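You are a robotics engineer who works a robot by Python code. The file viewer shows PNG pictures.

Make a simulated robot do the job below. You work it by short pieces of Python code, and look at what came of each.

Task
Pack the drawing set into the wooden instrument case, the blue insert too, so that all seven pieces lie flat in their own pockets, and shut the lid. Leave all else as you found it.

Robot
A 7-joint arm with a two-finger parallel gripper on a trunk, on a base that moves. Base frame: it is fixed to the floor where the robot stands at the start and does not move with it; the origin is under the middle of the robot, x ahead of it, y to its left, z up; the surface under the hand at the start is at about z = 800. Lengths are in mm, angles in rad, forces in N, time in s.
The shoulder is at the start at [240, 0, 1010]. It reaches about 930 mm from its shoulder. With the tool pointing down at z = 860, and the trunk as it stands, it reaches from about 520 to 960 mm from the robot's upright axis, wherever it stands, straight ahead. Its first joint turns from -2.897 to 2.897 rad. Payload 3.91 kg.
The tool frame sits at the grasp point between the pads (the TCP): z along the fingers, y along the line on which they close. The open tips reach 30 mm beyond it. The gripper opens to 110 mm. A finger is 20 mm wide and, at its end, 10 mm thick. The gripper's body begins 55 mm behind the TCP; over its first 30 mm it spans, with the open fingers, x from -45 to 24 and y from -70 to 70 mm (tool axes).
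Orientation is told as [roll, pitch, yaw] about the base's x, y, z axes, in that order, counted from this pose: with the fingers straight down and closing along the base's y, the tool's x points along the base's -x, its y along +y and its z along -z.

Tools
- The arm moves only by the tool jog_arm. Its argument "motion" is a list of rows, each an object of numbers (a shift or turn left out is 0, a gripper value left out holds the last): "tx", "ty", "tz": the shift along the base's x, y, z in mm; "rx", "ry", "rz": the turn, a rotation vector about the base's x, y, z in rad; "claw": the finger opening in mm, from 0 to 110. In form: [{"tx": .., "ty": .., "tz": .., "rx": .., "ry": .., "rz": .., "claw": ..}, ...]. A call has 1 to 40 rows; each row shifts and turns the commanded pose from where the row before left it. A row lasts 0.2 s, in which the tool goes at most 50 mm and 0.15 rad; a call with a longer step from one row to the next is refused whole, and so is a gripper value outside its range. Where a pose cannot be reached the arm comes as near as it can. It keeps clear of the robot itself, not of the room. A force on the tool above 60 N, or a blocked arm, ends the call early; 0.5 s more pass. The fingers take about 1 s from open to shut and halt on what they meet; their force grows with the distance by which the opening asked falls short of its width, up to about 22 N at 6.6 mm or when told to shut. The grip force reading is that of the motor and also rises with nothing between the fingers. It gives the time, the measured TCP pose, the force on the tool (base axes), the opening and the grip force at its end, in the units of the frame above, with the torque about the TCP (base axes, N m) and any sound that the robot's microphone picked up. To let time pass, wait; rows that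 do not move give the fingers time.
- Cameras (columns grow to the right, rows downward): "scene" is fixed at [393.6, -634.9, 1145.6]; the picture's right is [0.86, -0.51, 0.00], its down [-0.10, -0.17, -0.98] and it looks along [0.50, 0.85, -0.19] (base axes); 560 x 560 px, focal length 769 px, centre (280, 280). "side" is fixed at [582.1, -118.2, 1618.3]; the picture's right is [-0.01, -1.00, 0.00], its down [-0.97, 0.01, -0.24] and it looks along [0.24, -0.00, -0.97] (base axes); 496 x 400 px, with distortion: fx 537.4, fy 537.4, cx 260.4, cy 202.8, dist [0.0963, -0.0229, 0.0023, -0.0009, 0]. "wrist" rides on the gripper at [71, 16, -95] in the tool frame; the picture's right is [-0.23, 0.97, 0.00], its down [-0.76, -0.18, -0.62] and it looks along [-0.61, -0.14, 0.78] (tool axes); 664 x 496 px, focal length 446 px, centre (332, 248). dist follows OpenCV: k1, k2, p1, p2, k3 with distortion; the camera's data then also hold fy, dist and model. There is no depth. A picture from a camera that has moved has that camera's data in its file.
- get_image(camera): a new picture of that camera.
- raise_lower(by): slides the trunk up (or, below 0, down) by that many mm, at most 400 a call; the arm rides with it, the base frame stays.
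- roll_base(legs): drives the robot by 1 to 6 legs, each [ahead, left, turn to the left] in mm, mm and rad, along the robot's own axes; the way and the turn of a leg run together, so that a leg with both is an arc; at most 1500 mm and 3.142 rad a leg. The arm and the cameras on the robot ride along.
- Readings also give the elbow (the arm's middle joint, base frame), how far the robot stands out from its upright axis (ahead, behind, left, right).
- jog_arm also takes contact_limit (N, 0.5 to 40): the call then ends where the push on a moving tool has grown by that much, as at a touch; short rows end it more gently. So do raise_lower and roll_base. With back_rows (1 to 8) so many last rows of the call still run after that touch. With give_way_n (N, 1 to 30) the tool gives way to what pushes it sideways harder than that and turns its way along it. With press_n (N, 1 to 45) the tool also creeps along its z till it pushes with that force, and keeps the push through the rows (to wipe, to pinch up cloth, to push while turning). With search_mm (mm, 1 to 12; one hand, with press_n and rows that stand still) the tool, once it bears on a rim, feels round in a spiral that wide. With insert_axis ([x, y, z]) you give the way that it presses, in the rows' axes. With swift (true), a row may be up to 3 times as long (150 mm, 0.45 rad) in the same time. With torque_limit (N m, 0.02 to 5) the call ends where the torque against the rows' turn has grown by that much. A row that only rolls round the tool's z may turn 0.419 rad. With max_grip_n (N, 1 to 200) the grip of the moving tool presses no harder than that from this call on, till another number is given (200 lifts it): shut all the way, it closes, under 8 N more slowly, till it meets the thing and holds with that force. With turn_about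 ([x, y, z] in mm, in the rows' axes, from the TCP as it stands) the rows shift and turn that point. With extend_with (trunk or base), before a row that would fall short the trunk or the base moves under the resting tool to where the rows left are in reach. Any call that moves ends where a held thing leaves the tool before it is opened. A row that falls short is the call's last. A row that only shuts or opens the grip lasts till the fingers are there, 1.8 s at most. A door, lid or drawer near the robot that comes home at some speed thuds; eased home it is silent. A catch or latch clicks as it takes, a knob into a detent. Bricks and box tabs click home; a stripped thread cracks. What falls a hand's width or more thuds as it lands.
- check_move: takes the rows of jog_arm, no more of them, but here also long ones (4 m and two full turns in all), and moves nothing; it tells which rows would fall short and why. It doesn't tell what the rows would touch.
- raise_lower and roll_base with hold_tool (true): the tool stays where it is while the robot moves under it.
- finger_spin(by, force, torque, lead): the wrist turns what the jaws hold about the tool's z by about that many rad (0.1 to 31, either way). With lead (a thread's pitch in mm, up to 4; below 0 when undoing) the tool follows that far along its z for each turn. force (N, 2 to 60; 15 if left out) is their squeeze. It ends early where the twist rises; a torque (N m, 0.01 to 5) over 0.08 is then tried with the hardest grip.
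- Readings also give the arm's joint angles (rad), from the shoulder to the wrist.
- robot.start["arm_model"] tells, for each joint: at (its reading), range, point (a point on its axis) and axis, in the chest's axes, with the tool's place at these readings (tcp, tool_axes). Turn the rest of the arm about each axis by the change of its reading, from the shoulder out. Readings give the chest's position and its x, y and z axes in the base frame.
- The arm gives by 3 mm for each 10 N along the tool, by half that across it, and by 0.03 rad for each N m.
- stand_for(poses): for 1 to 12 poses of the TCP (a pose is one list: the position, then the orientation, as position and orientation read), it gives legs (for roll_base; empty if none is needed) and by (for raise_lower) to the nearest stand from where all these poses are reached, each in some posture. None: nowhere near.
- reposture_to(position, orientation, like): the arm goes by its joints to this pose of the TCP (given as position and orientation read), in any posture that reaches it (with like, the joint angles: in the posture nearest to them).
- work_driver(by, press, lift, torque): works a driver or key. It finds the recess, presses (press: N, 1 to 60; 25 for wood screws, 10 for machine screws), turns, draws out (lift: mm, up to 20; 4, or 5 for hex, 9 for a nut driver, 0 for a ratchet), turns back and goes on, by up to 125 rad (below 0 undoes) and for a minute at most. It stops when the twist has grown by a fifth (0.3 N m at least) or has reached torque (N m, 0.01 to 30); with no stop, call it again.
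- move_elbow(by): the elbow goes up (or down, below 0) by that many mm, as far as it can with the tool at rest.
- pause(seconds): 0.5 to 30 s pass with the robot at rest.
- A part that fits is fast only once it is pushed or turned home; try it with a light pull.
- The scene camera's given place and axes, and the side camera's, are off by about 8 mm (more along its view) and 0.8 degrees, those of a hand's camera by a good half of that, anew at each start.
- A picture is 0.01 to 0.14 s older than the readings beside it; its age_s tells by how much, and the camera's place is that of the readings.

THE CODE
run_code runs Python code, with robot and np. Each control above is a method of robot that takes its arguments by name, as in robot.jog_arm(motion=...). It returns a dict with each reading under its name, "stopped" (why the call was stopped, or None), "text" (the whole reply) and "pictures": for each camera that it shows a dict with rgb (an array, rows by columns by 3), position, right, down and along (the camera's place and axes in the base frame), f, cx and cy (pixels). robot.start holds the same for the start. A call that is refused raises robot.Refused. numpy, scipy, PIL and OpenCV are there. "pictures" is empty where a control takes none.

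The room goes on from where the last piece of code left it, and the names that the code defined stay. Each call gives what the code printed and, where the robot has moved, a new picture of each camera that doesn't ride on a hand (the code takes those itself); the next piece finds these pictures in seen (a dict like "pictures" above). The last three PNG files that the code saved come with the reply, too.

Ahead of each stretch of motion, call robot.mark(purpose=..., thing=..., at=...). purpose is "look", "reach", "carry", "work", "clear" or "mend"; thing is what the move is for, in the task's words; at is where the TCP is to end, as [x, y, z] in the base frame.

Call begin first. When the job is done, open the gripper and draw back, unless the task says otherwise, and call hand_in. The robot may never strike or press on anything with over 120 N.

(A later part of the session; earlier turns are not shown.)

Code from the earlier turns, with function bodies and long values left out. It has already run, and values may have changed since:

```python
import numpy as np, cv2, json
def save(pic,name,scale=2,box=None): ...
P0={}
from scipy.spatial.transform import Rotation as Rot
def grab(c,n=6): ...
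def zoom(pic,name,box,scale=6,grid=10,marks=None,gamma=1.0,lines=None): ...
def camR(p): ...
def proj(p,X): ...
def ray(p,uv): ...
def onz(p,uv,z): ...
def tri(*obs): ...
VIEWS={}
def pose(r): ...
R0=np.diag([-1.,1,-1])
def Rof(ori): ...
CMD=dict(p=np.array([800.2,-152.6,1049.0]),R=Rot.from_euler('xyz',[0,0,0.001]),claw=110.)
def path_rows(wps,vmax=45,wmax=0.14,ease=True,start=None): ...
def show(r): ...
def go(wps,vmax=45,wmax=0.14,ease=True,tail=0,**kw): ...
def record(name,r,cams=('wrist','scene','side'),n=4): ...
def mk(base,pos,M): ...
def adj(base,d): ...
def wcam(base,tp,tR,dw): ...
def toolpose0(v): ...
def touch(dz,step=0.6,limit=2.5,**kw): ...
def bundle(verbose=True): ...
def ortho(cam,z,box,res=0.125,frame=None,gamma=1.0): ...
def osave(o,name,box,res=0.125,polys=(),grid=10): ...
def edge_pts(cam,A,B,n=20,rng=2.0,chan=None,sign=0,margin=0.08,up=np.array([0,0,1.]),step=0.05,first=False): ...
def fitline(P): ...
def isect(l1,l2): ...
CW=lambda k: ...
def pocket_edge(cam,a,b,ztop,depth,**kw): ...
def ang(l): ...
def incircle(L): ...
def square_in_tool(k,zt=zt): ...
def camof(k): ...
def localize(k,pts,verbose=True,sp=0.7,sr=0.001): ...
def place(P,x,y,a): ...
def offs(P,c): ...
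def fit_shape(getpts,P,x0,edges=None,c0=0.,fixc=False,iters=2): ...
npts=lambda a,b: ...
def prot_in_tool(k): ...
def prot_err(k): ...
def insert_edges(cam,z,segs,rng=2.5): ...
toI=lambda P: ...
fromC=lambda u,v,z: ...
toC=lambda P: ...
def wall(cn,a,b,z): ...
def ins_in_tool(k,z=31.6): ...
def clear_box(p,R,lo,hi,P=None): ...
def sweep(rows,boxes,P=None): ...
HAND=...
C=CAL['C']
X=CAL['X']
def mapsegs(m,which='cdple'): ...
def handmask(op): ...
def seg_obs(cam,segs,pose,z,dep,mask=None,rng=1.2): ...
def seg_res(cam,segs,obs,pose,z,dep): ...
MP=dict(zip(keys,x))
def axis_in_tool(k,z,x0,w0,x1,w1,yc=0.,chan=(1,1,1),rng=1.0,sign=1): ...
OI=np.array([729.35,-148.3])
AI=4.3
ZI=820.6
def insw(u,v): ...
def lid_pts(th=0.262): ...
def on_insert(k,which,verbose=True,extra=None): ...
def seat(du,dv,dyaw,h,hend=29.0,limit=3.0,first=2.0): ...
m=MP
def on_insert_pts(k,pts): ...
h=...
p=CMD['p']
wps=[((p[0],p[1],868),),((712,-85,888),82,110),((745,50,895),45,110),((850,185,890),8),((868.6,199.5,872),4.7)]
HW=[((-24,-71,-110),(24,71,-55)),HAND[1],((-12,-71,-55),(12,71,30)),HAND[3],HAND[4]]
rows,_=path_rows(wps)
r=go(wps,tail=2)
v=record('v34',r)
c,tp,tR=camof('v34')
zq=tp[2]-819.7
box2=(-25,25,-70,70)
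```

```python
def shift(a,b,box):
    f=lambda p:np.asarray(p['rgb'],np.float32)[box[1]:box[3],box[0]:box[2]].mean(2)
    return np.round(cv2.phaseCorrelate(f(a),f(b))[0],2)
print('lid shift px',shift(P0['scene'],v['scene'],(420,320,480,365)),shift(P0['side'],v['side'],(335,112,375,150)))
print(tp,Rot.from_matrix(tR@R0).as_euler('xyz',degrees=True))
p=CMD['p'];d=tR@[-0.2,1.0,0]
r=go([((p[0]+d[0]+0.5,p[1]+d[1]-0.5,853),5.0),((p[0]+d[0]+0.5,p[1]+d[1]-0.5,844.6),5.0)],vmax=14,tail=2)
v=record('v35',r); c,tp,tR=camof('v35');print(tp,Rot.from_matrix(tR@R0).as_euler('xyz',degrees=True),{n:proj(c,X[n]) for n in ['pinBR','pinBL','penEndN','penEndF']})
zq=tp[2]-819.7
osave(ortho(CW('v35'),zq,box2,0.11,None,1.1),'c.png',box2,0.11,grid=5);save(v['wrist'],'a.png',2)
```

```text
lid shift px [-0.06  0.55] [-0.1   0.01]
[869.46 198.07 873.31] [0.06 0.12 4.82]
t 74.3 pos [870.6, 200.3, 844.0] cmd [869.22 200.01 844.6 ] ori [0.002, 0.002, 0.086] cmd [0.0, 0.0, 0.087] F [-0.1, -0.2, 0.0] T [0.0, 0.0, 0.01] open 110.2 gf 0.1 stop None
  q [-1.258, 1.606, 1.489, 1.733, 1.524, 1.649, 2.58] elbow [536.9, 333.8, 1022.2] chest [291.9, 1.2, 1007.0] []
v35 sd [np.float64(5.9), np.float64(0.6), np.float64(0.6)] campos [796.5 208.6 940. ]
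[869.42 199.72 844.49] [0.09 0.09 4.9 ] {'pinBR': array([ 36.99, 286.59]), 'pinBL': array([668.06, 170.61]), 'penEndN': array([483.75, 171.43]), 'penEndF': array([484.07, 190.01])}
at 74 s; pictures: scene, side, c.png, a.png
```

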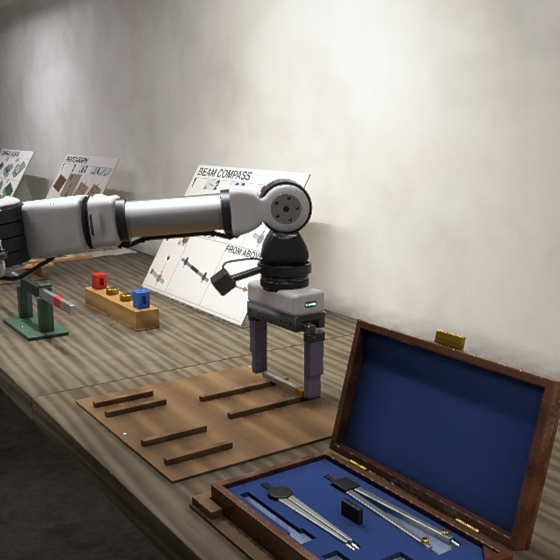

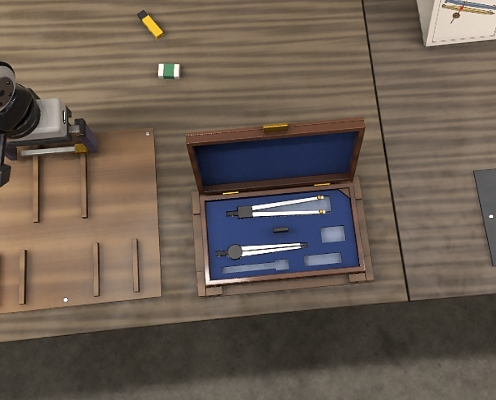

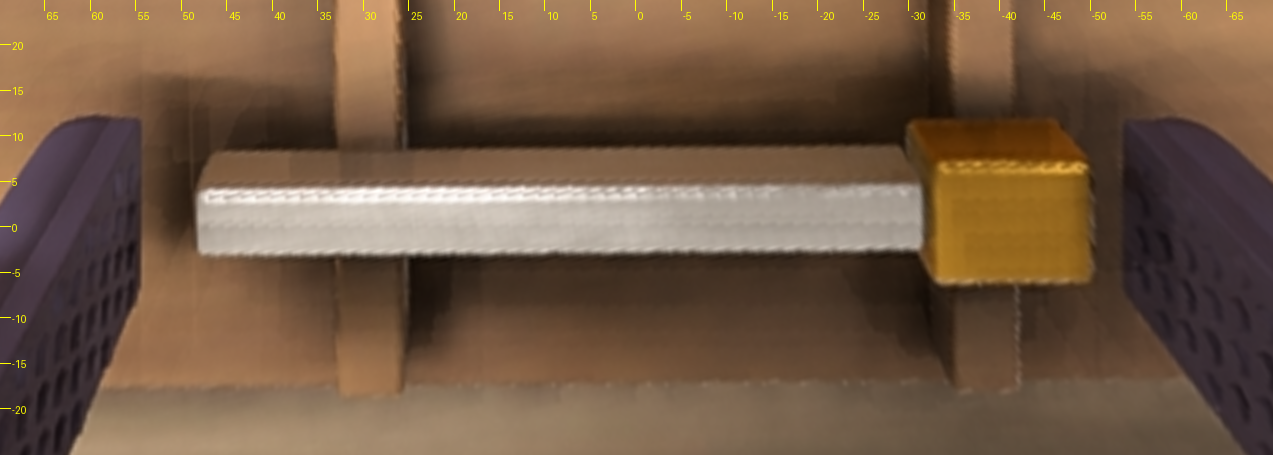

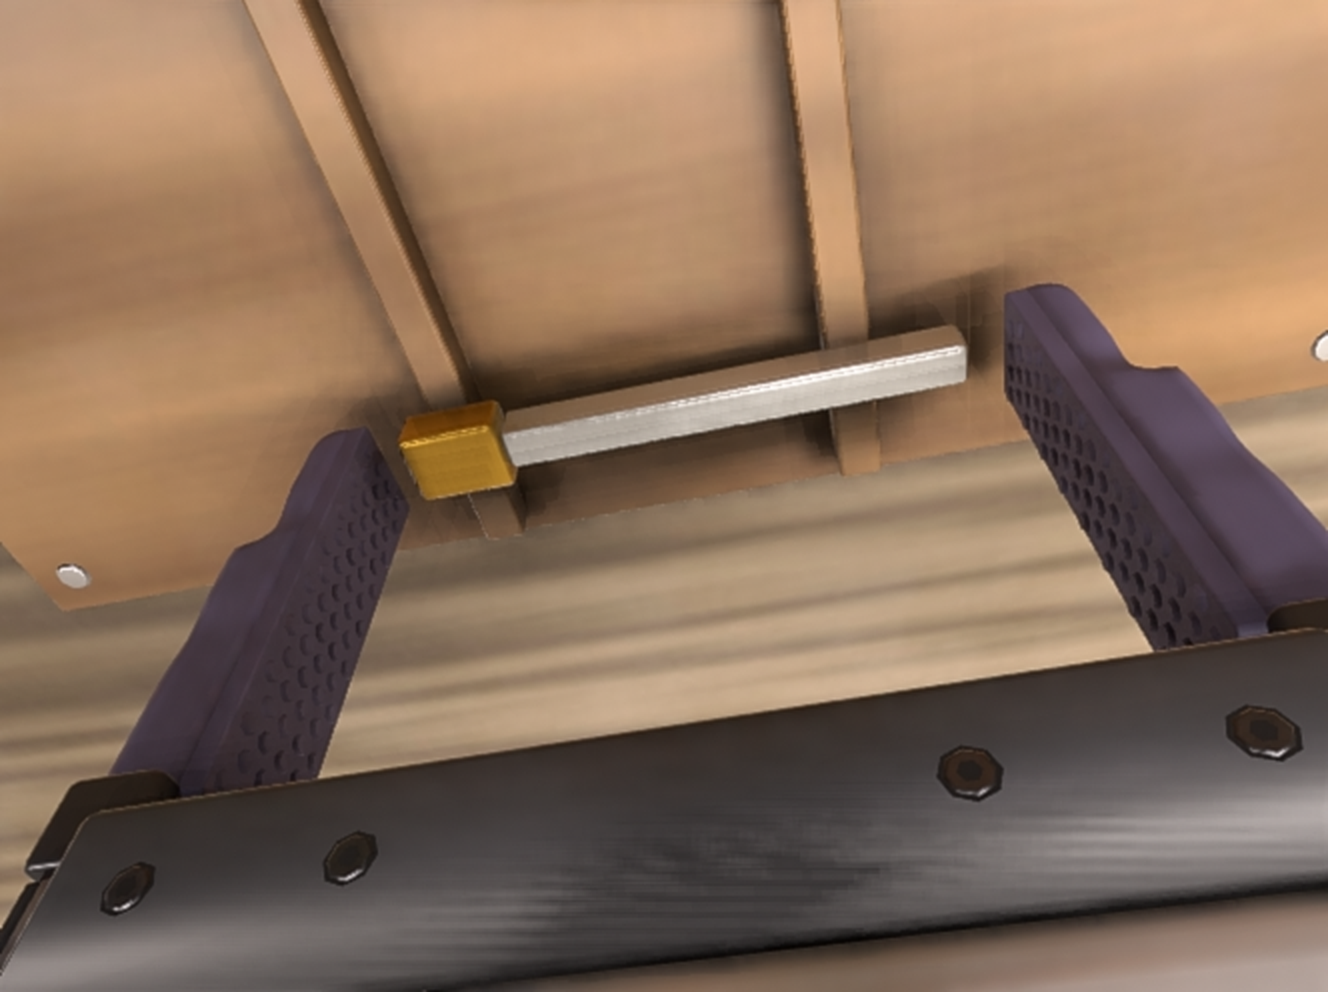

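```python
r=robot.jog_arm(motion=[dict(claw=88.),dict(tz=0.),dict(tz=0.),dict(tz=0.)]);CMD['claw']=88.;show(r)
v=record('v36',r); v=record('v36',r)
osave(ortho(CW('v36'),zq,box2,0.11,None,1.1),'c.png',box2,0.11,grid=5)
def bar_in_tool(k,z,y0,y1,xfar,xnear,zb=None):
    cw=CW(k)
    F=fitline(edge_pts(cw,[xfar,y0,z],[xfar,y1,z],n=40,rng=1.5,margin=0.02))
    N=fitline(edge_pts(cw,[xnear,y0,z],[xnear,y1,z],n=40,rng=1.5,margin=0.02))
    f=lambda l,y:l[0][0]+(y-l[0][1])*l[1][0]/l[1][1]
    print(k,'far x',round(f(F,0),2),round(ang(F),2),round(F[2],2),'near x',round(f(N,0),2),round(ang(N),2),round(N[2],2))
bar_in_tool('v35',zq,-28,45,-2.8,4.5);bar_in_tool('v36',zq,-28,45,-2.8,4.5)
```

```text
t 75.7 pos [870.5, 199.8, 844.0] cmd [869.22 200.01 844.6 ] ori [0.002, 0.002, 0.086] cmd [0.0, 0.0, 0.087] F [0.3, 0.8, 0.6] T [0.0, 0.0, 0.01] open 97.9 gf 21.9 stop None
  q [-1.258, 1.606, 1.489, 1.735, 1.524, 1.649, 2.58] elbow [534.9, 332.0, 1023.6] chest [291.9, 1.2, 1007.0] []
v36 sd [np.float64(6.6), np.float64(0.6), np.float64(0.6)] campos [796.3 208.1 940. ]
v36 sd [np.float64(0.8), np.float64(0.6), np.float64(0.6)] campos [796.3 208.1 940. ]
v35 far x -2.8 90.41 0.04 near x 4.53 90.36 0.02
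v36 far x -3.52 90.34 0.04 near x 3.81 90.28 0.03
at 76 s; pictures: scene, side, c.png
```

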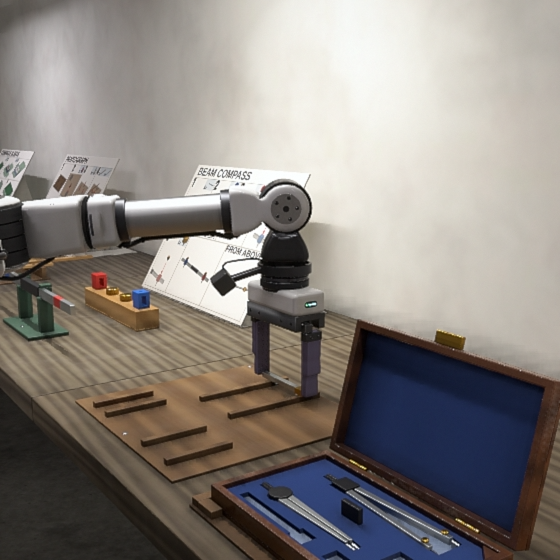

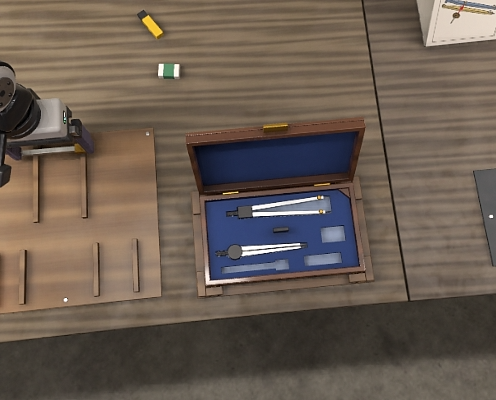

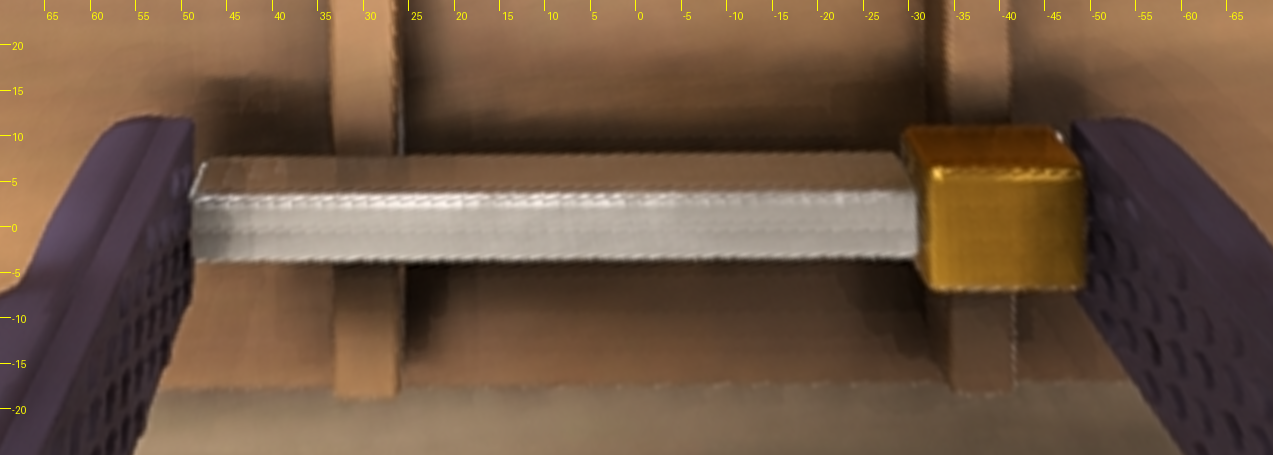

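```python
t=insw(-45.85,43.37);print(t)
p=CMD['p']
wps=[((p[0],p[1],862),),((p[0]-25,p[1]-12,880),),((725,85,884),4.6),((t[0],t[1]+35,880),4.6),((t[0],t[1],868),4.6),((t[0],t[1],858),4.6)]
rows,_=path_rows(wps);sw=sweep(rows+[dict(tz=-8)],HW);ck=robot.check_move(motion=rows+[dict(tz=-9.)])['text'];print(sw,ck)
if min(sw)>15 and 'every row' in ck:
    robot.mark(purpose='carry',thing='ruling pen',at=[t[0],t[1],850.6])
    r=go(wps,tail=2)
    v=record('v37',r); v=record('v37',r); save(v['wrist'],'a.png',2)
    bar_in_tool('v37',zq,-28,45,-3.5,3.8)
    c,tp,tR=camof('v37')
    FI2=(np.array([*OI,0]),Rot.from_euler('z',AI,degrees=True).as_matrix())
    box=(-70,15,-45,115);osave(ortho(c,ZI,box,0.12,FI2,0.6),'b.png',box,0.12,grid=5)
    print(tp,place([tp[:2]-OI],0,0,-AI))
```

```text
[ 680.38 -108.49]
[148, 131, 106, 81, 66, 61, 63, 70, 79, 91, 101, 99] every row is in reach
t 78.4 pos [679.9, -108.0, 858.3] cmd [ 680.38 -108.49  858.  ] ori [0.0, 0.001, 0.078] cmd [0.0, 0.0, 0.08] F [-0.5, 0.7, 0.1] T [0.0, 0.02, 0.01] open 97.9 gf 22.1 stop None
  q [-0.881, 1.756, 1.44, 2.443, 1.351, 1.513, 1.497] elbow [641.0, 251.6, 1075.1] chest [291.9, 1.2, 1007.0] []
v37 sd [np.float64(1.3), np.float64(0.6), np.float64(0.6)] campos [607.7 -98.5 953.1]
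v37 sd [np.float64(1.2), np.float64(0.6), np.float64(0.6)] campos [607.7 -98.5 953.1]
v37 far x -3.48 90.4 0.03 near x 3.8 90.32 0.06
[ 679.99 -108.44  858.12] [[-46.23  43.45]]
at 78 s; pictures: scene, side, a.png, b.png
```

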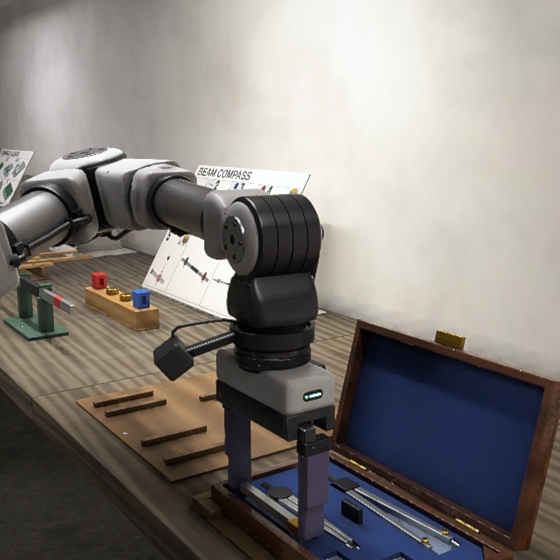

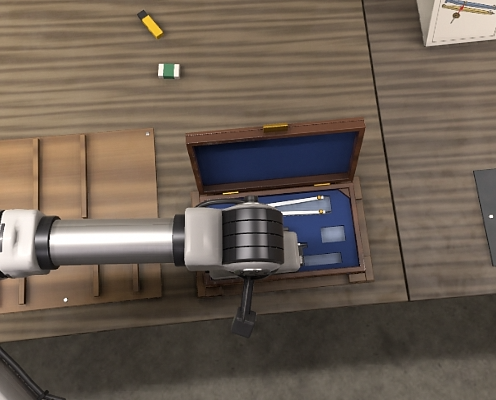

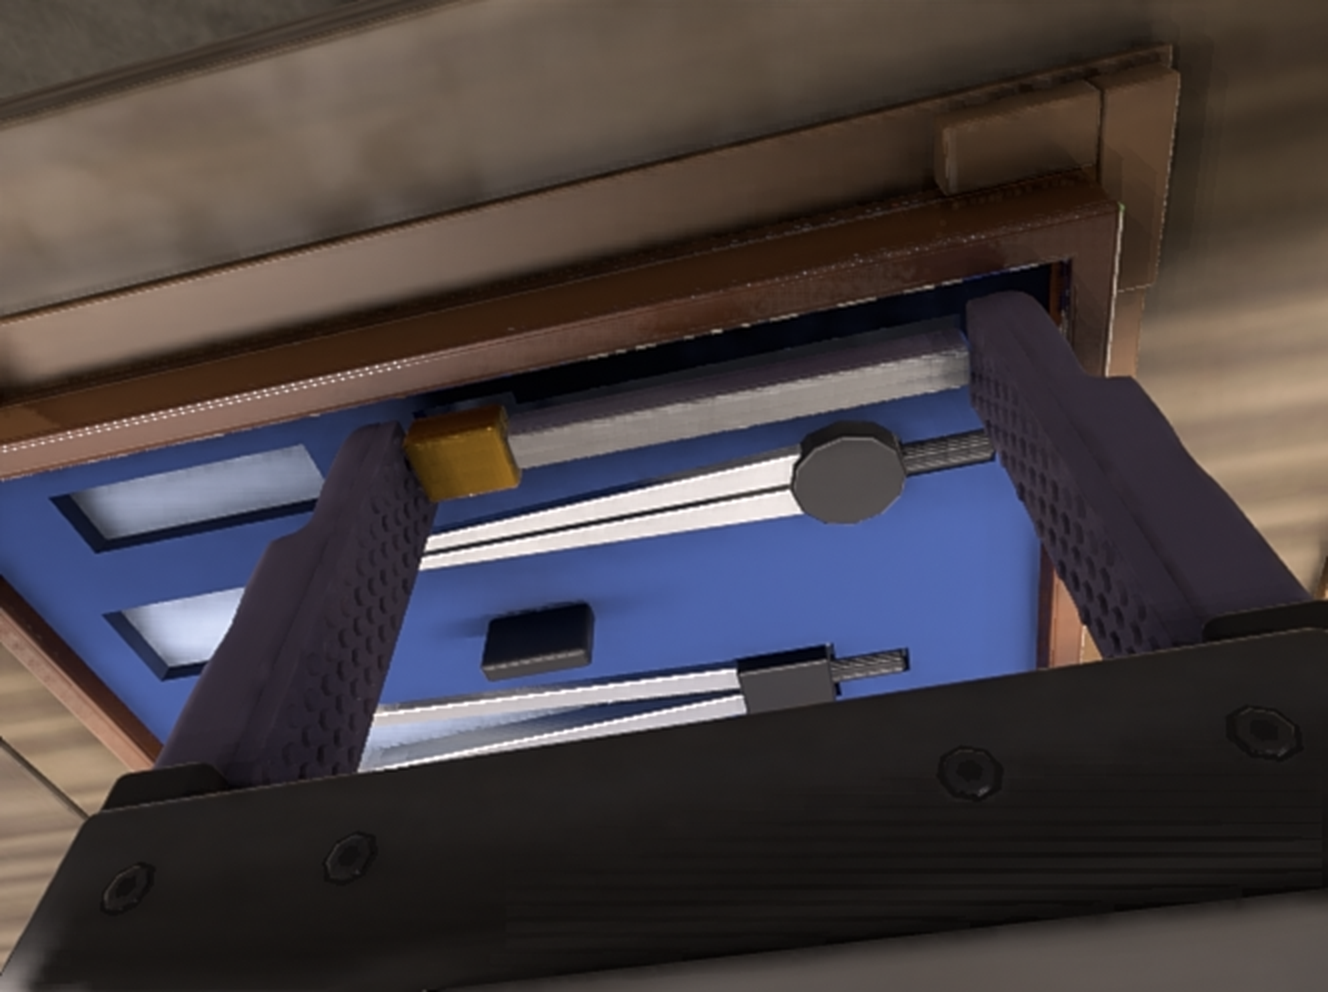

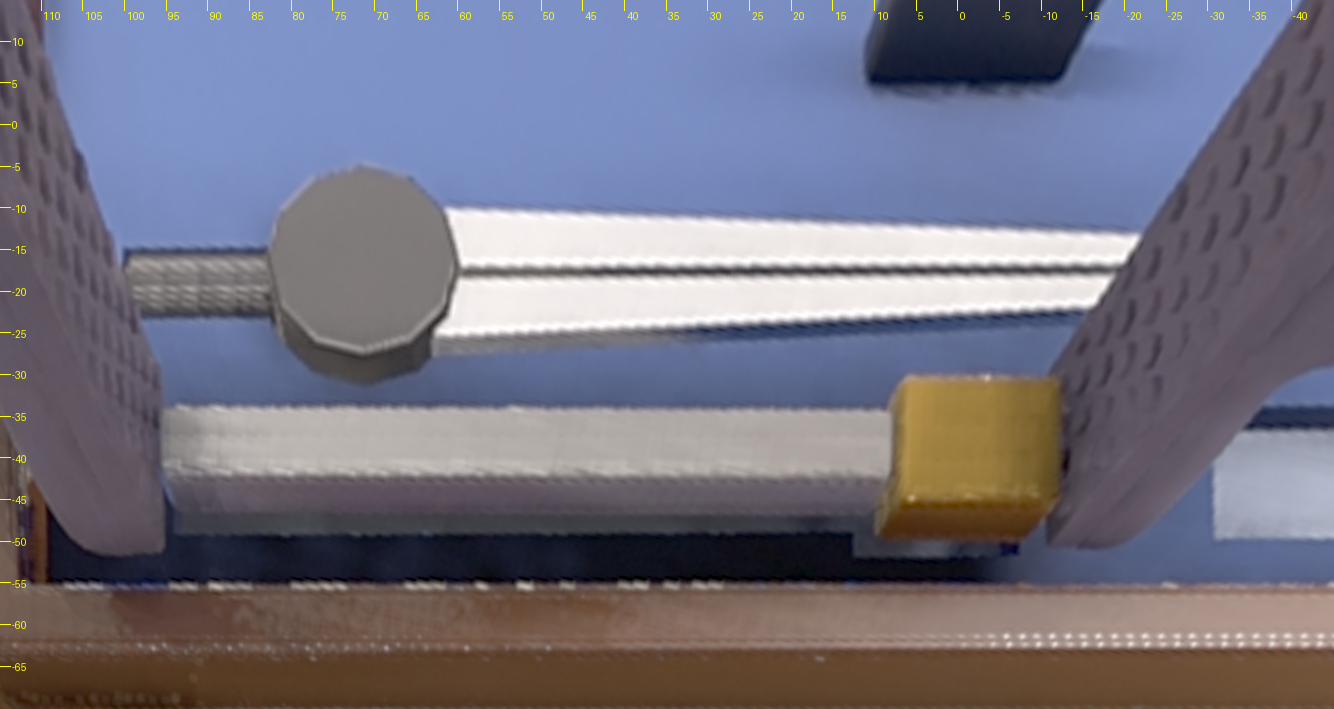

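```python
W37=VIEWS['v37']['wrist']
zoom(W37,'a.png',(10,185,270,350),5,gamma=0.6)
zoom(W37,'b.png',(390,110,570,360),5,gamma=0.55)
```

```text
at 78 s; pictures: a.png, b.png
```

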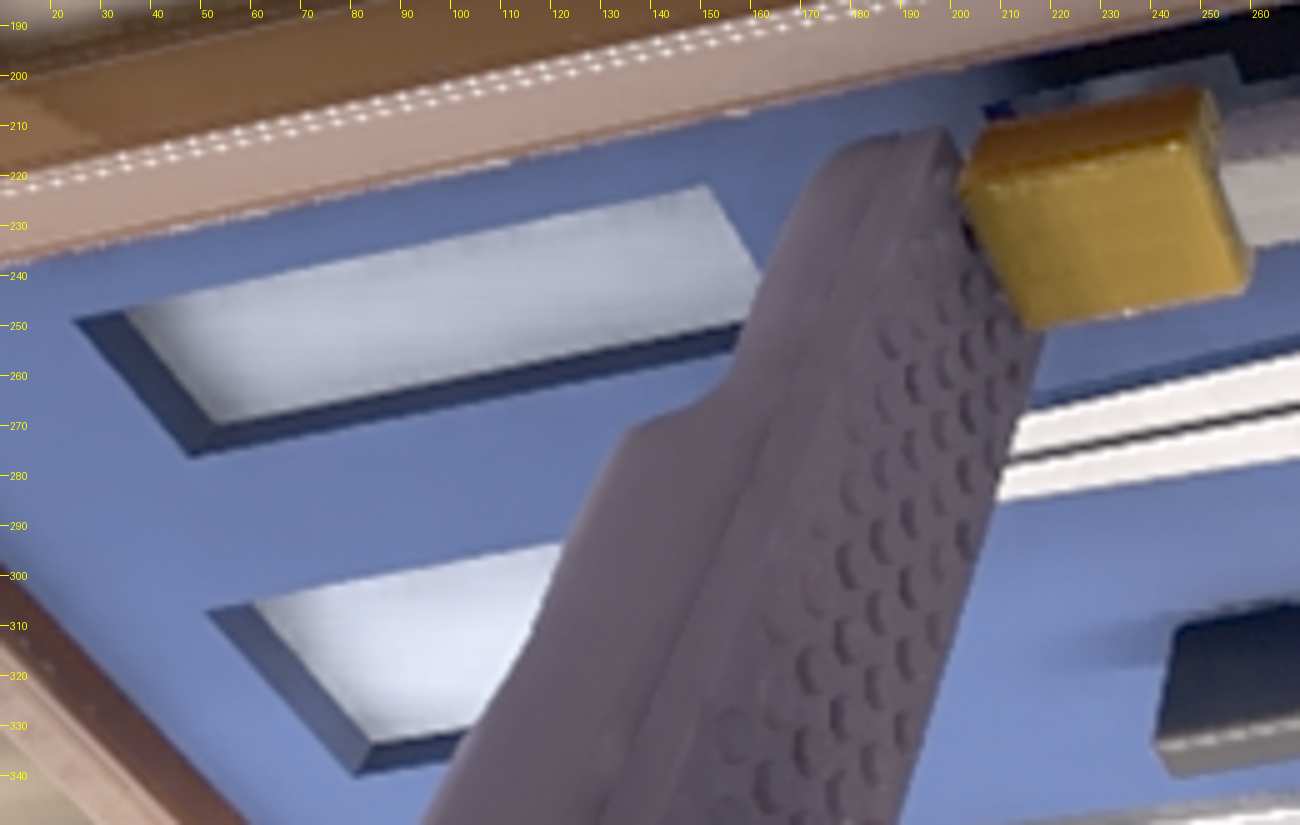

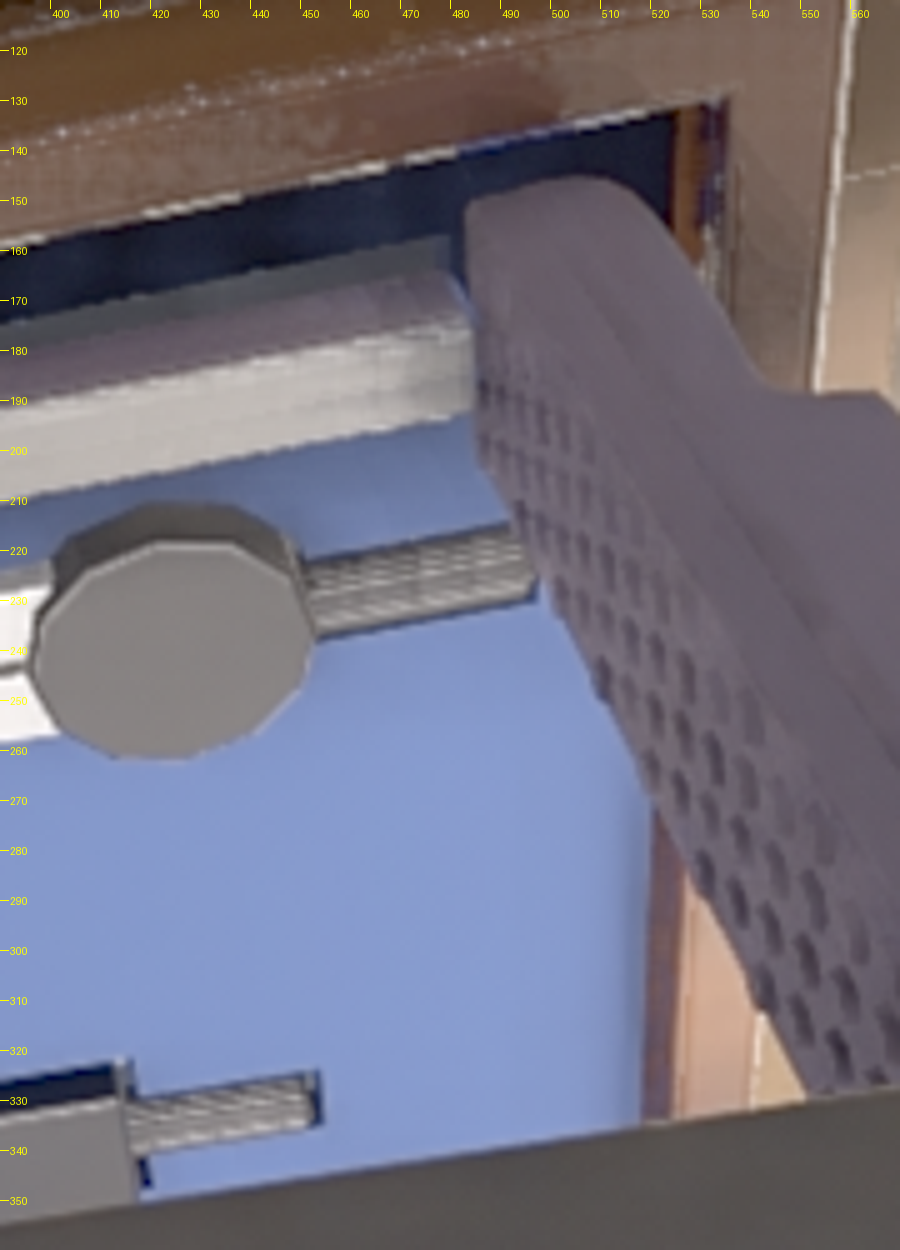

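```python
uv,h,yaw=on_insert_pts('v37',[((m['lu']-m['lw'],m['l1']),(24.3,248.6)),((m['lu']+m['lw'],m['l1']),(47.8,277)),((m['lu']-m['lw'],m['l0']),(151.3,221.7)),((m['eu']-m['ew'],m['e1']),(50.7,307)),((m['eu']+m['ew'],m['e1']),(81.3,340.5)),((m['pu']-m['pw1'],m['p2']),(206,206.2)),((m['pu']-m['pw1'],m['p1']),(256.3,195.3)),((m['du']+m['dw0'],m['d0']),(497.6,230)),((m['cu']+m['cw0'],m['c0']),(454.3,334.7)),((m['cu']-m['cw0'],m['c0']),(453.7,323.6)),((m['cu']+m['cw1'],m['c1']),(420.3,347.7))])
c,tp,tR=camof('v37')
l=fitline(place(edge_pts(c,(*insw(-50.8,20),ZI),(*insw(-50.8,88),ZI),n=30,rng=1.5)[:,:2]-OI,0,0,-AI));print(l,ang(l))
```

```text
v37 tcp [ 678.71 -108.94  857.09] d [-1.28 -0.5  -1.03] [ 2.65 -0.34 -2.05] res px [ 0.02 -0.41  0.27 -0.68 -0.09  0.27  0.04  0.04 -0.82 -0.07  0.63 -0.32 -0.92  0.43 -0.4   0.26  0.52  0.28  0.07 -0.2   0.2   0.07] rpy [ 0.19 -0.01  4.37]
   => u,v [-47.54  43.05] h 36.49 yaw 0.07
(array([-50.9,  54. ]), array([-0.,  1.]), np.float64(0.04935298862254176), np.int64(30)) 90.04044700048895
at 78 s; pictures: none, as the robot has not moved
```

```python
r=seat(1.75,0.3,0.25,h,hend=29.0,first=0.6)
v=record('v38',r);VIEWS['v38']['loaded']=True
uv,h,yaw=on_insert('v38','le')
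c,tp,tR=camof('v38')
box=(-70,15,-45,115);osave(ortho(c,ZI,box,0.12,FI2,0.6),'b.png',box,0.12,grid=5)
zoom(v['scene'],'c.png',(210,450,400,560),7,gamma=0.6)
```

```text
t 80.6 pos [682.0, -105.7, 853.7] cmd [ 682.1  -108.06  853.7 ] ori [0.0, 0.002, 0.09] cmd [0.0, 0.0, 0.085] F [-0.3, 0.9, 0.2] T [0.01, 0.02, 0.01] open 97.9 gf 22.0 stop stopped in row 8: the force on the tool changed by as much as was asked; the commanded pose now lies on the row's line, as far along as the tool got
  q [-0.883, 1.751, 1.454, 2.436, 1.365, 1.508, 1.499] elbow [643.3, 251.0, 1075.0] chest [291.9, 1.2, 1007.0] []
v38 sd [np.float64(2.1), np.float64(0.6), np.float64(0.6)] campos [610.  -97.2 949.6]
v38 tcp [ 682.   -106.29  854.1 ] insert seen at [ 730.07 -147.39    4.47  820.42] sd [0.12 0.13 0.06 0.14] n 62 med 0.049 
   => u,v [-44.72  44.72] h 33.68 yaw 0.51
at 81 s; pictures: scene, side, b.png, c.png
```

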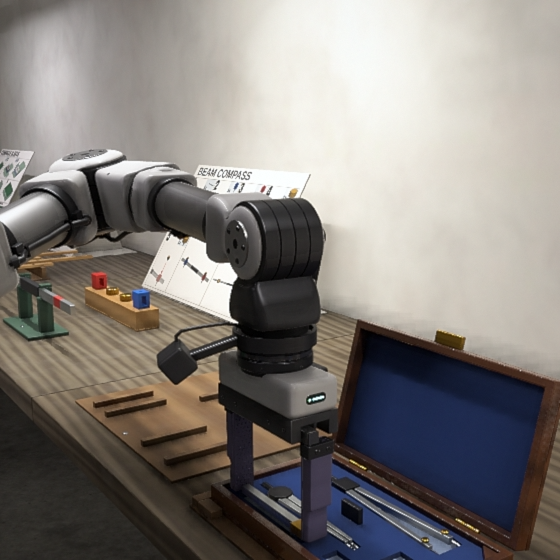

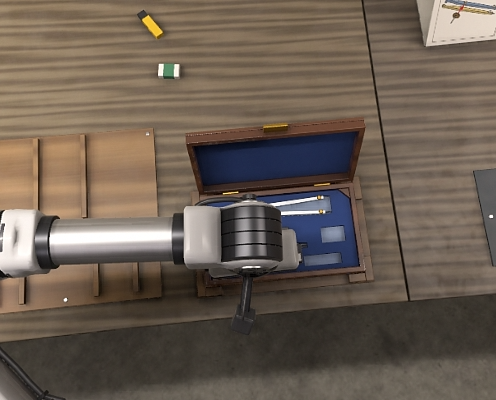

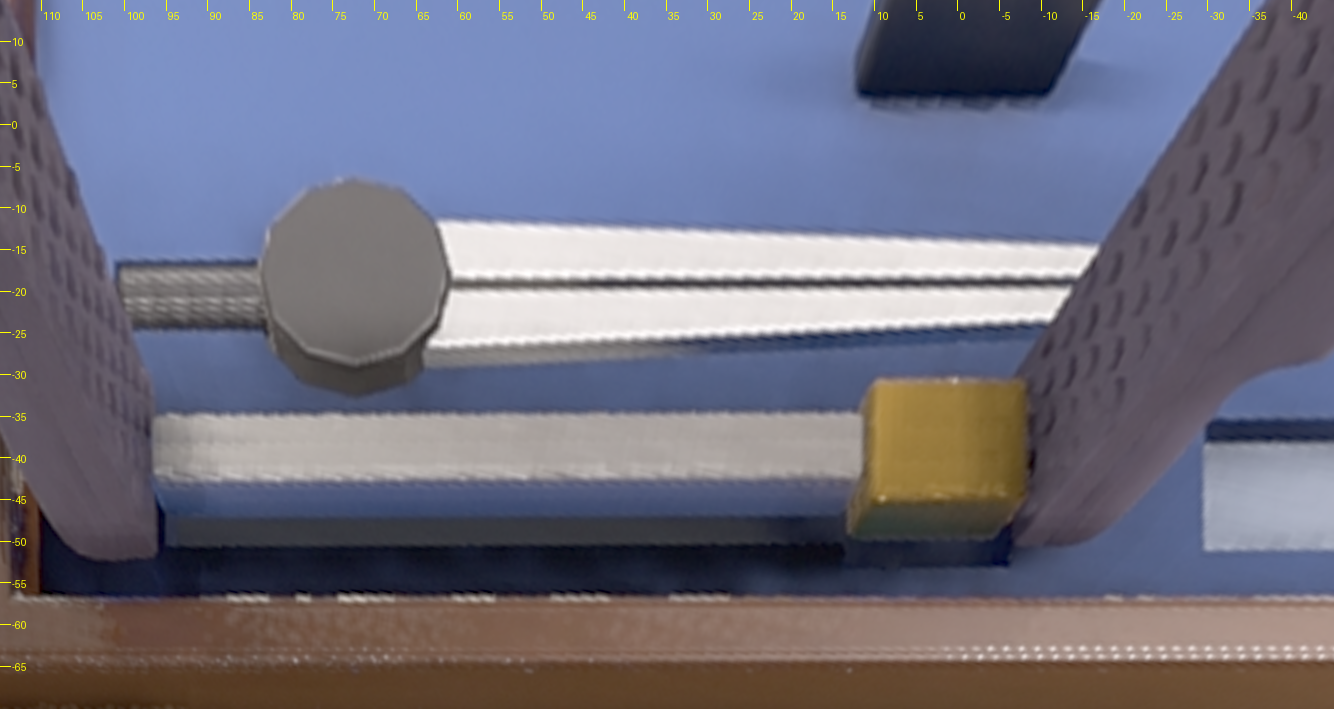

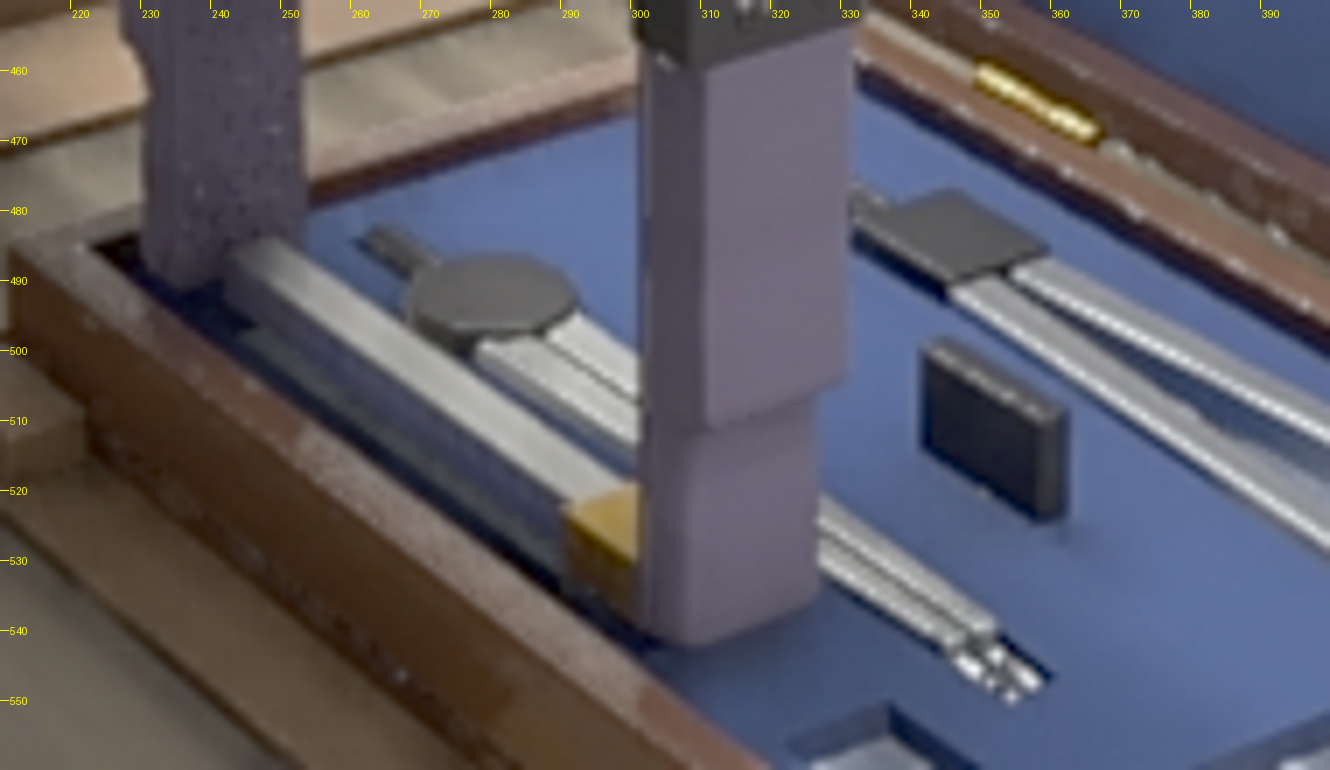

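```python
def nudge(du,dv,dz=0.,dyaw=0.,tail=2):
    d=place([(du,dv)],0,0,AI)[0]
    r=robot.jog_arm(motion=[dict(tx=float(d[0]),ty=float(d[1]),tz=dz,rz=float(np.radians(dyaw)))]+[dict(tz=0.)]*tail)
    CMD['p']=CMD['p']+[d[0],d[1],dz];CMD['R']=Rot.from_euler('z',dyaw,degrees=True)*CMD['R'];show(r);print(r.get('mean force'));return r
r=nudge(-1.5,-1.1,-0.3,-0.1)
v=record('v39',r,cams=('wrist',));VIEWS['v39']['loaded']=True
uv,h,yaw=on_insert('v39','le')
c,tp,tR=camof('v39')
osave(ortho(c,ZI,box,0.12,FI2,0.6),'b.png',box,0.12,grid=5)
```

```text
t 81.2 pos [681.6, -108.7, 854.6] cmd [ 680.69 -109.27  853.4 ] ori [0.0, 0.002, 0.09] cmd [0.0, 0.0, 0.083] F [-1.2, -0.8, 0.1] T [-0.01, 0.0, 0.03] open 97.9 gf 22.3 stop None
  q [-0.878, 1.752, 1.454, 2.438, 1.363, 1.508, 1.492] elbow [644.9, 252.6, 1074.4] chest [291.9, 1.2, 1007.0] []
[0.12, -0.49, -0.44]
v39 sd [np.float64(0.8)] campos [608.1 -99.1 949. ]
v39 tcp [ 680.83 -108.79  854.24] insert seen at [ 730.1  -148.33    4.63  820.45] sd [0.14 0.2  0.08 0.21] n 56 med 0.051 
   => u,v [-45.92  43.39] h 33.78 yaw 0.35
at 81 s; pictures: scene, side, b.png
```

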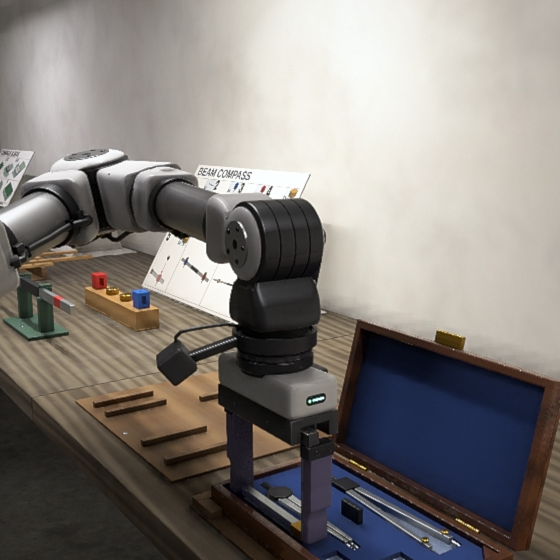

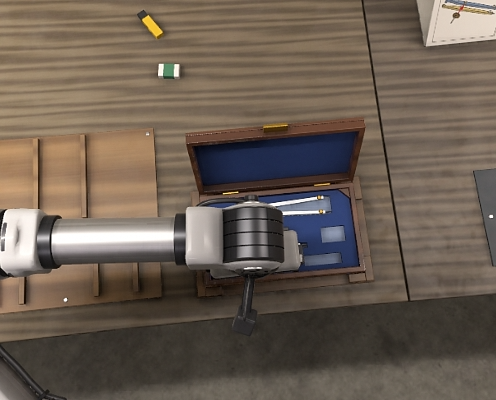

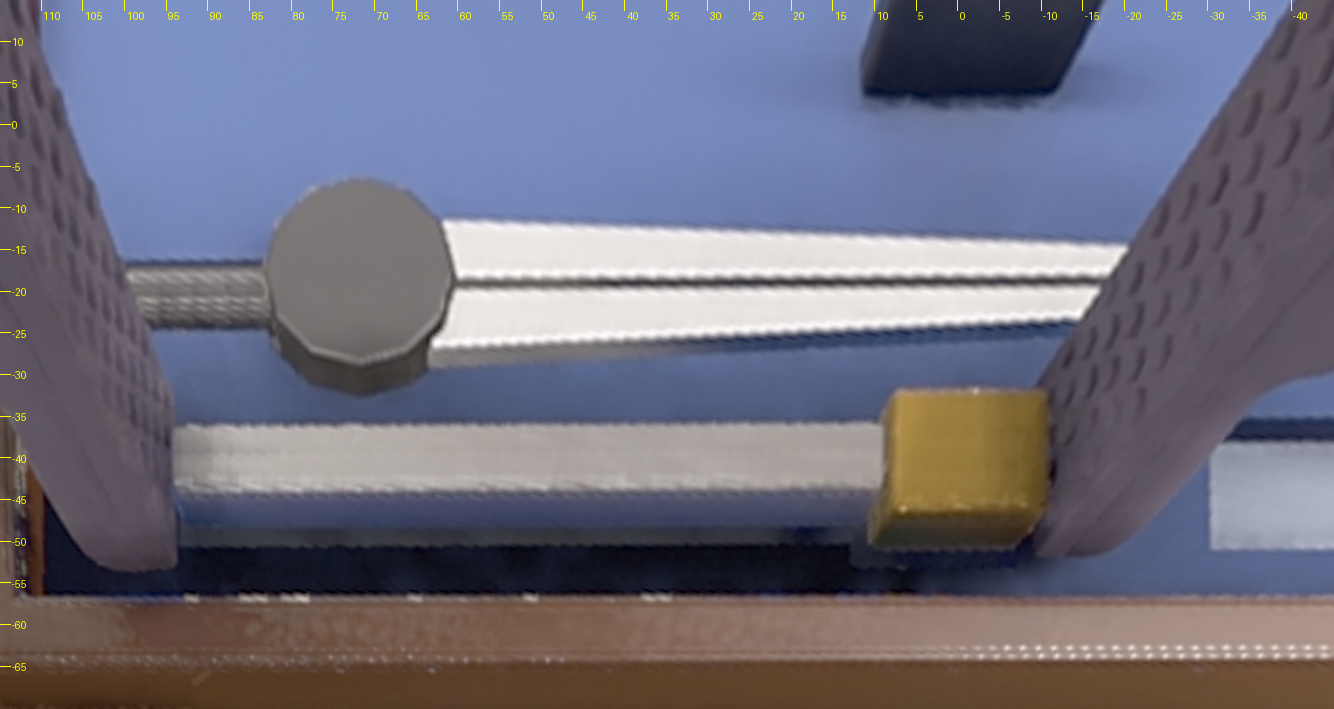

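```python
r=seat(0.,0.,0.,h,hend=28.8,first=0.8)
v=record('v40',r);VIEWS['v40']['loaded']=True
uv,h,yaw=on_insert('v40','le')
c,tp,tR=camof('v40')
osave(ortho(c,ZI,box,0.12,FI2,0.6),'b.png',box,0.12,grid=5)
zoom(v['scene'],'c.png',(210,450,400,560),7,gamma=0.6)
```

```text
t 83.2 pos [679.5, -109.1, 851.6] cmd [ 680.69 -109.27  851.6 ] ori [0.0, 0.002, 0.09] cmd [0.0, 0.0, 0.083] F [0.0, -0.1, -0.2] T [0.03, 0.02, 0.01] open 97.9 gf 21.8 stop stopped in row 7: the force on the tool changed by as much as was asked; the commanded pose now lies on the row's line, as far along as the tool got
  q [-0.876, 1.749, 1.464, 2.44, 1.374, 1.503, 1.491] elbow [644.4, 249.4, 1069.6] chest [291.9, 1.2, 1007.0] []
v40 sd [np.float64(3.3), np.float64(0.6), np.float64(0.6)] campos [ 607.6 -100.2  946.3]
v40 tcp [ 679.51 -109.56  851.37] insert seen at [ 728.77 -149.2     4.65  820.8 ] sd [0.16 0.22 0.07 0.21] n 56 med 0.052 
   => u,v [-45.89  43.5 ] h 30.57 yaw 0.36
at 83 s; pictures: scene, side, b.png, c.png
```

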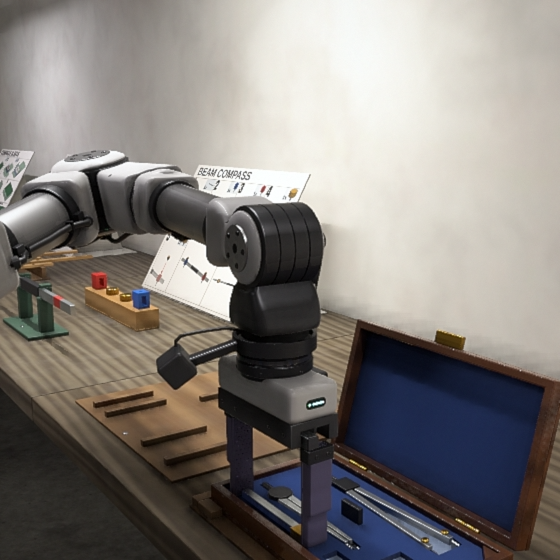

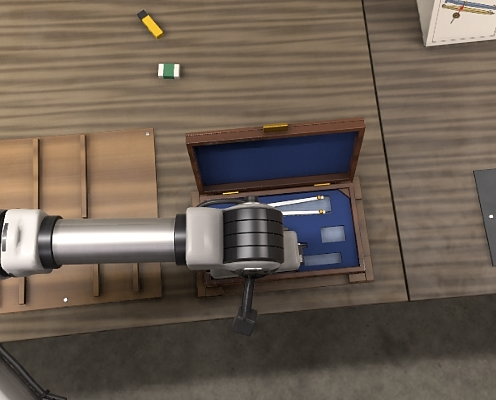

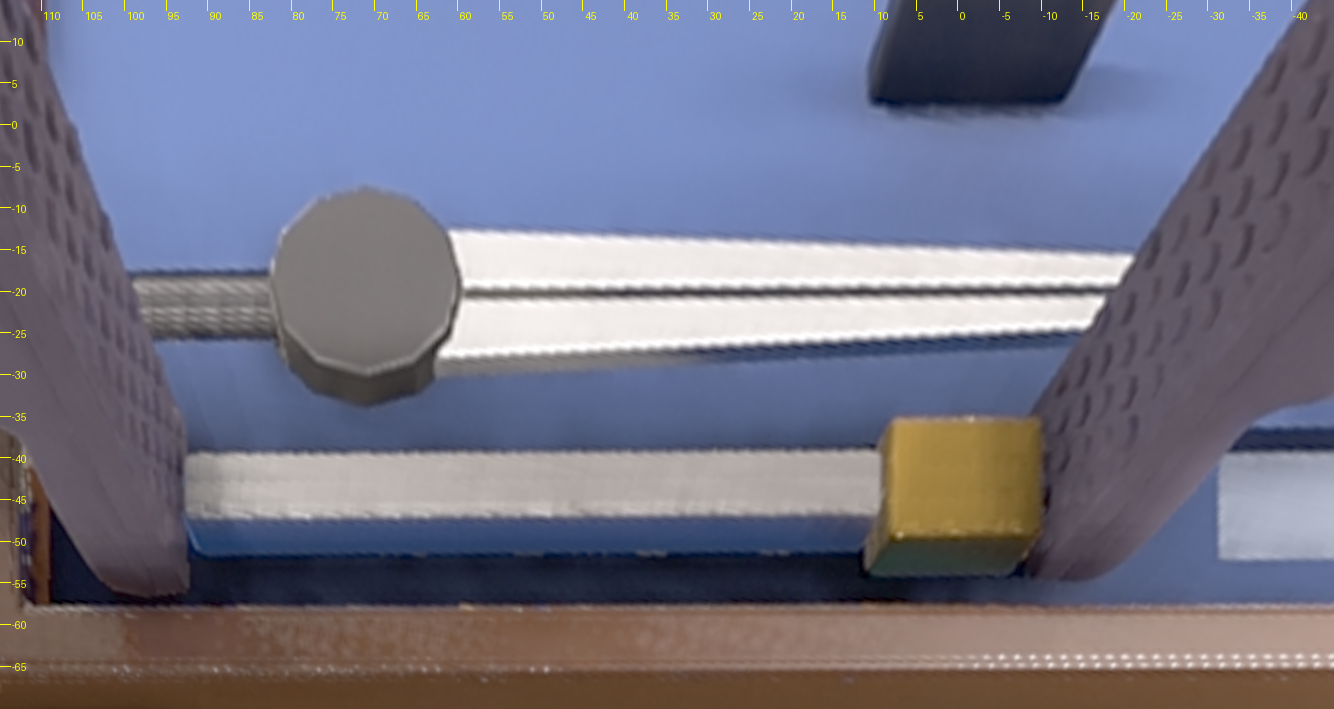

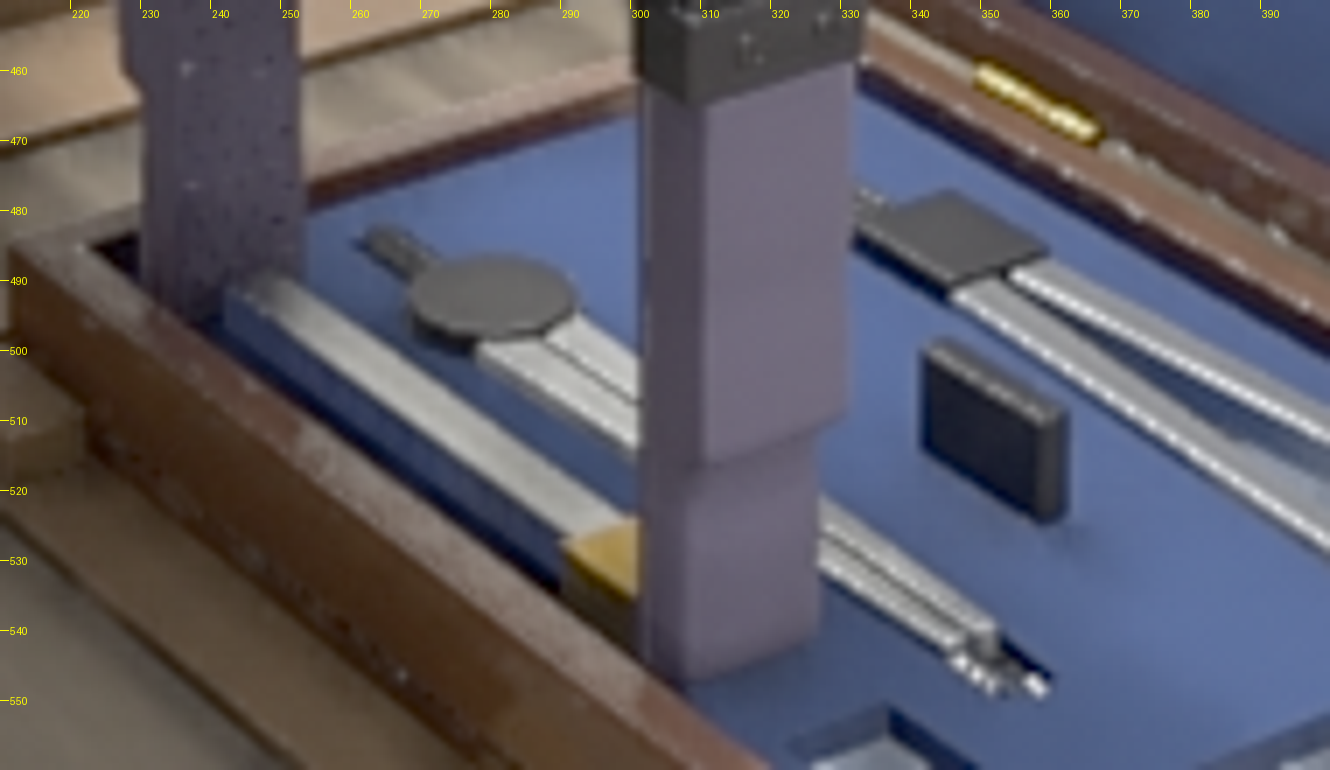

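```python
Dn=dict(C['D'],rgb=VIEWS['v40']['side']['rgb'])
box=(970,1125,-5,105);osave(ortho(Dn,810,box,0.15,None,0.8),'a.png',box,0.15)
zoom(P0['scene'],'b.png',(320,400,560,560),2)
p=CMD['p']
wps=[((p[0],p[1],870),),((700,-50,890),3,44),((765,75,895),2),((900,85,890),1),((1002,27,862),0)]
rows,_=path_rows(wps);print(sweep(rows,HW),robot.check_move(motion=rows+[dict(tz=-28.)])['text'])
```

```text
[100, 81, 64, 47, 33, 26, 30, 31, 34, 58, 55, 55] every row is in reach
at 83 s; pictures: scene, side, a.png, b.png
```

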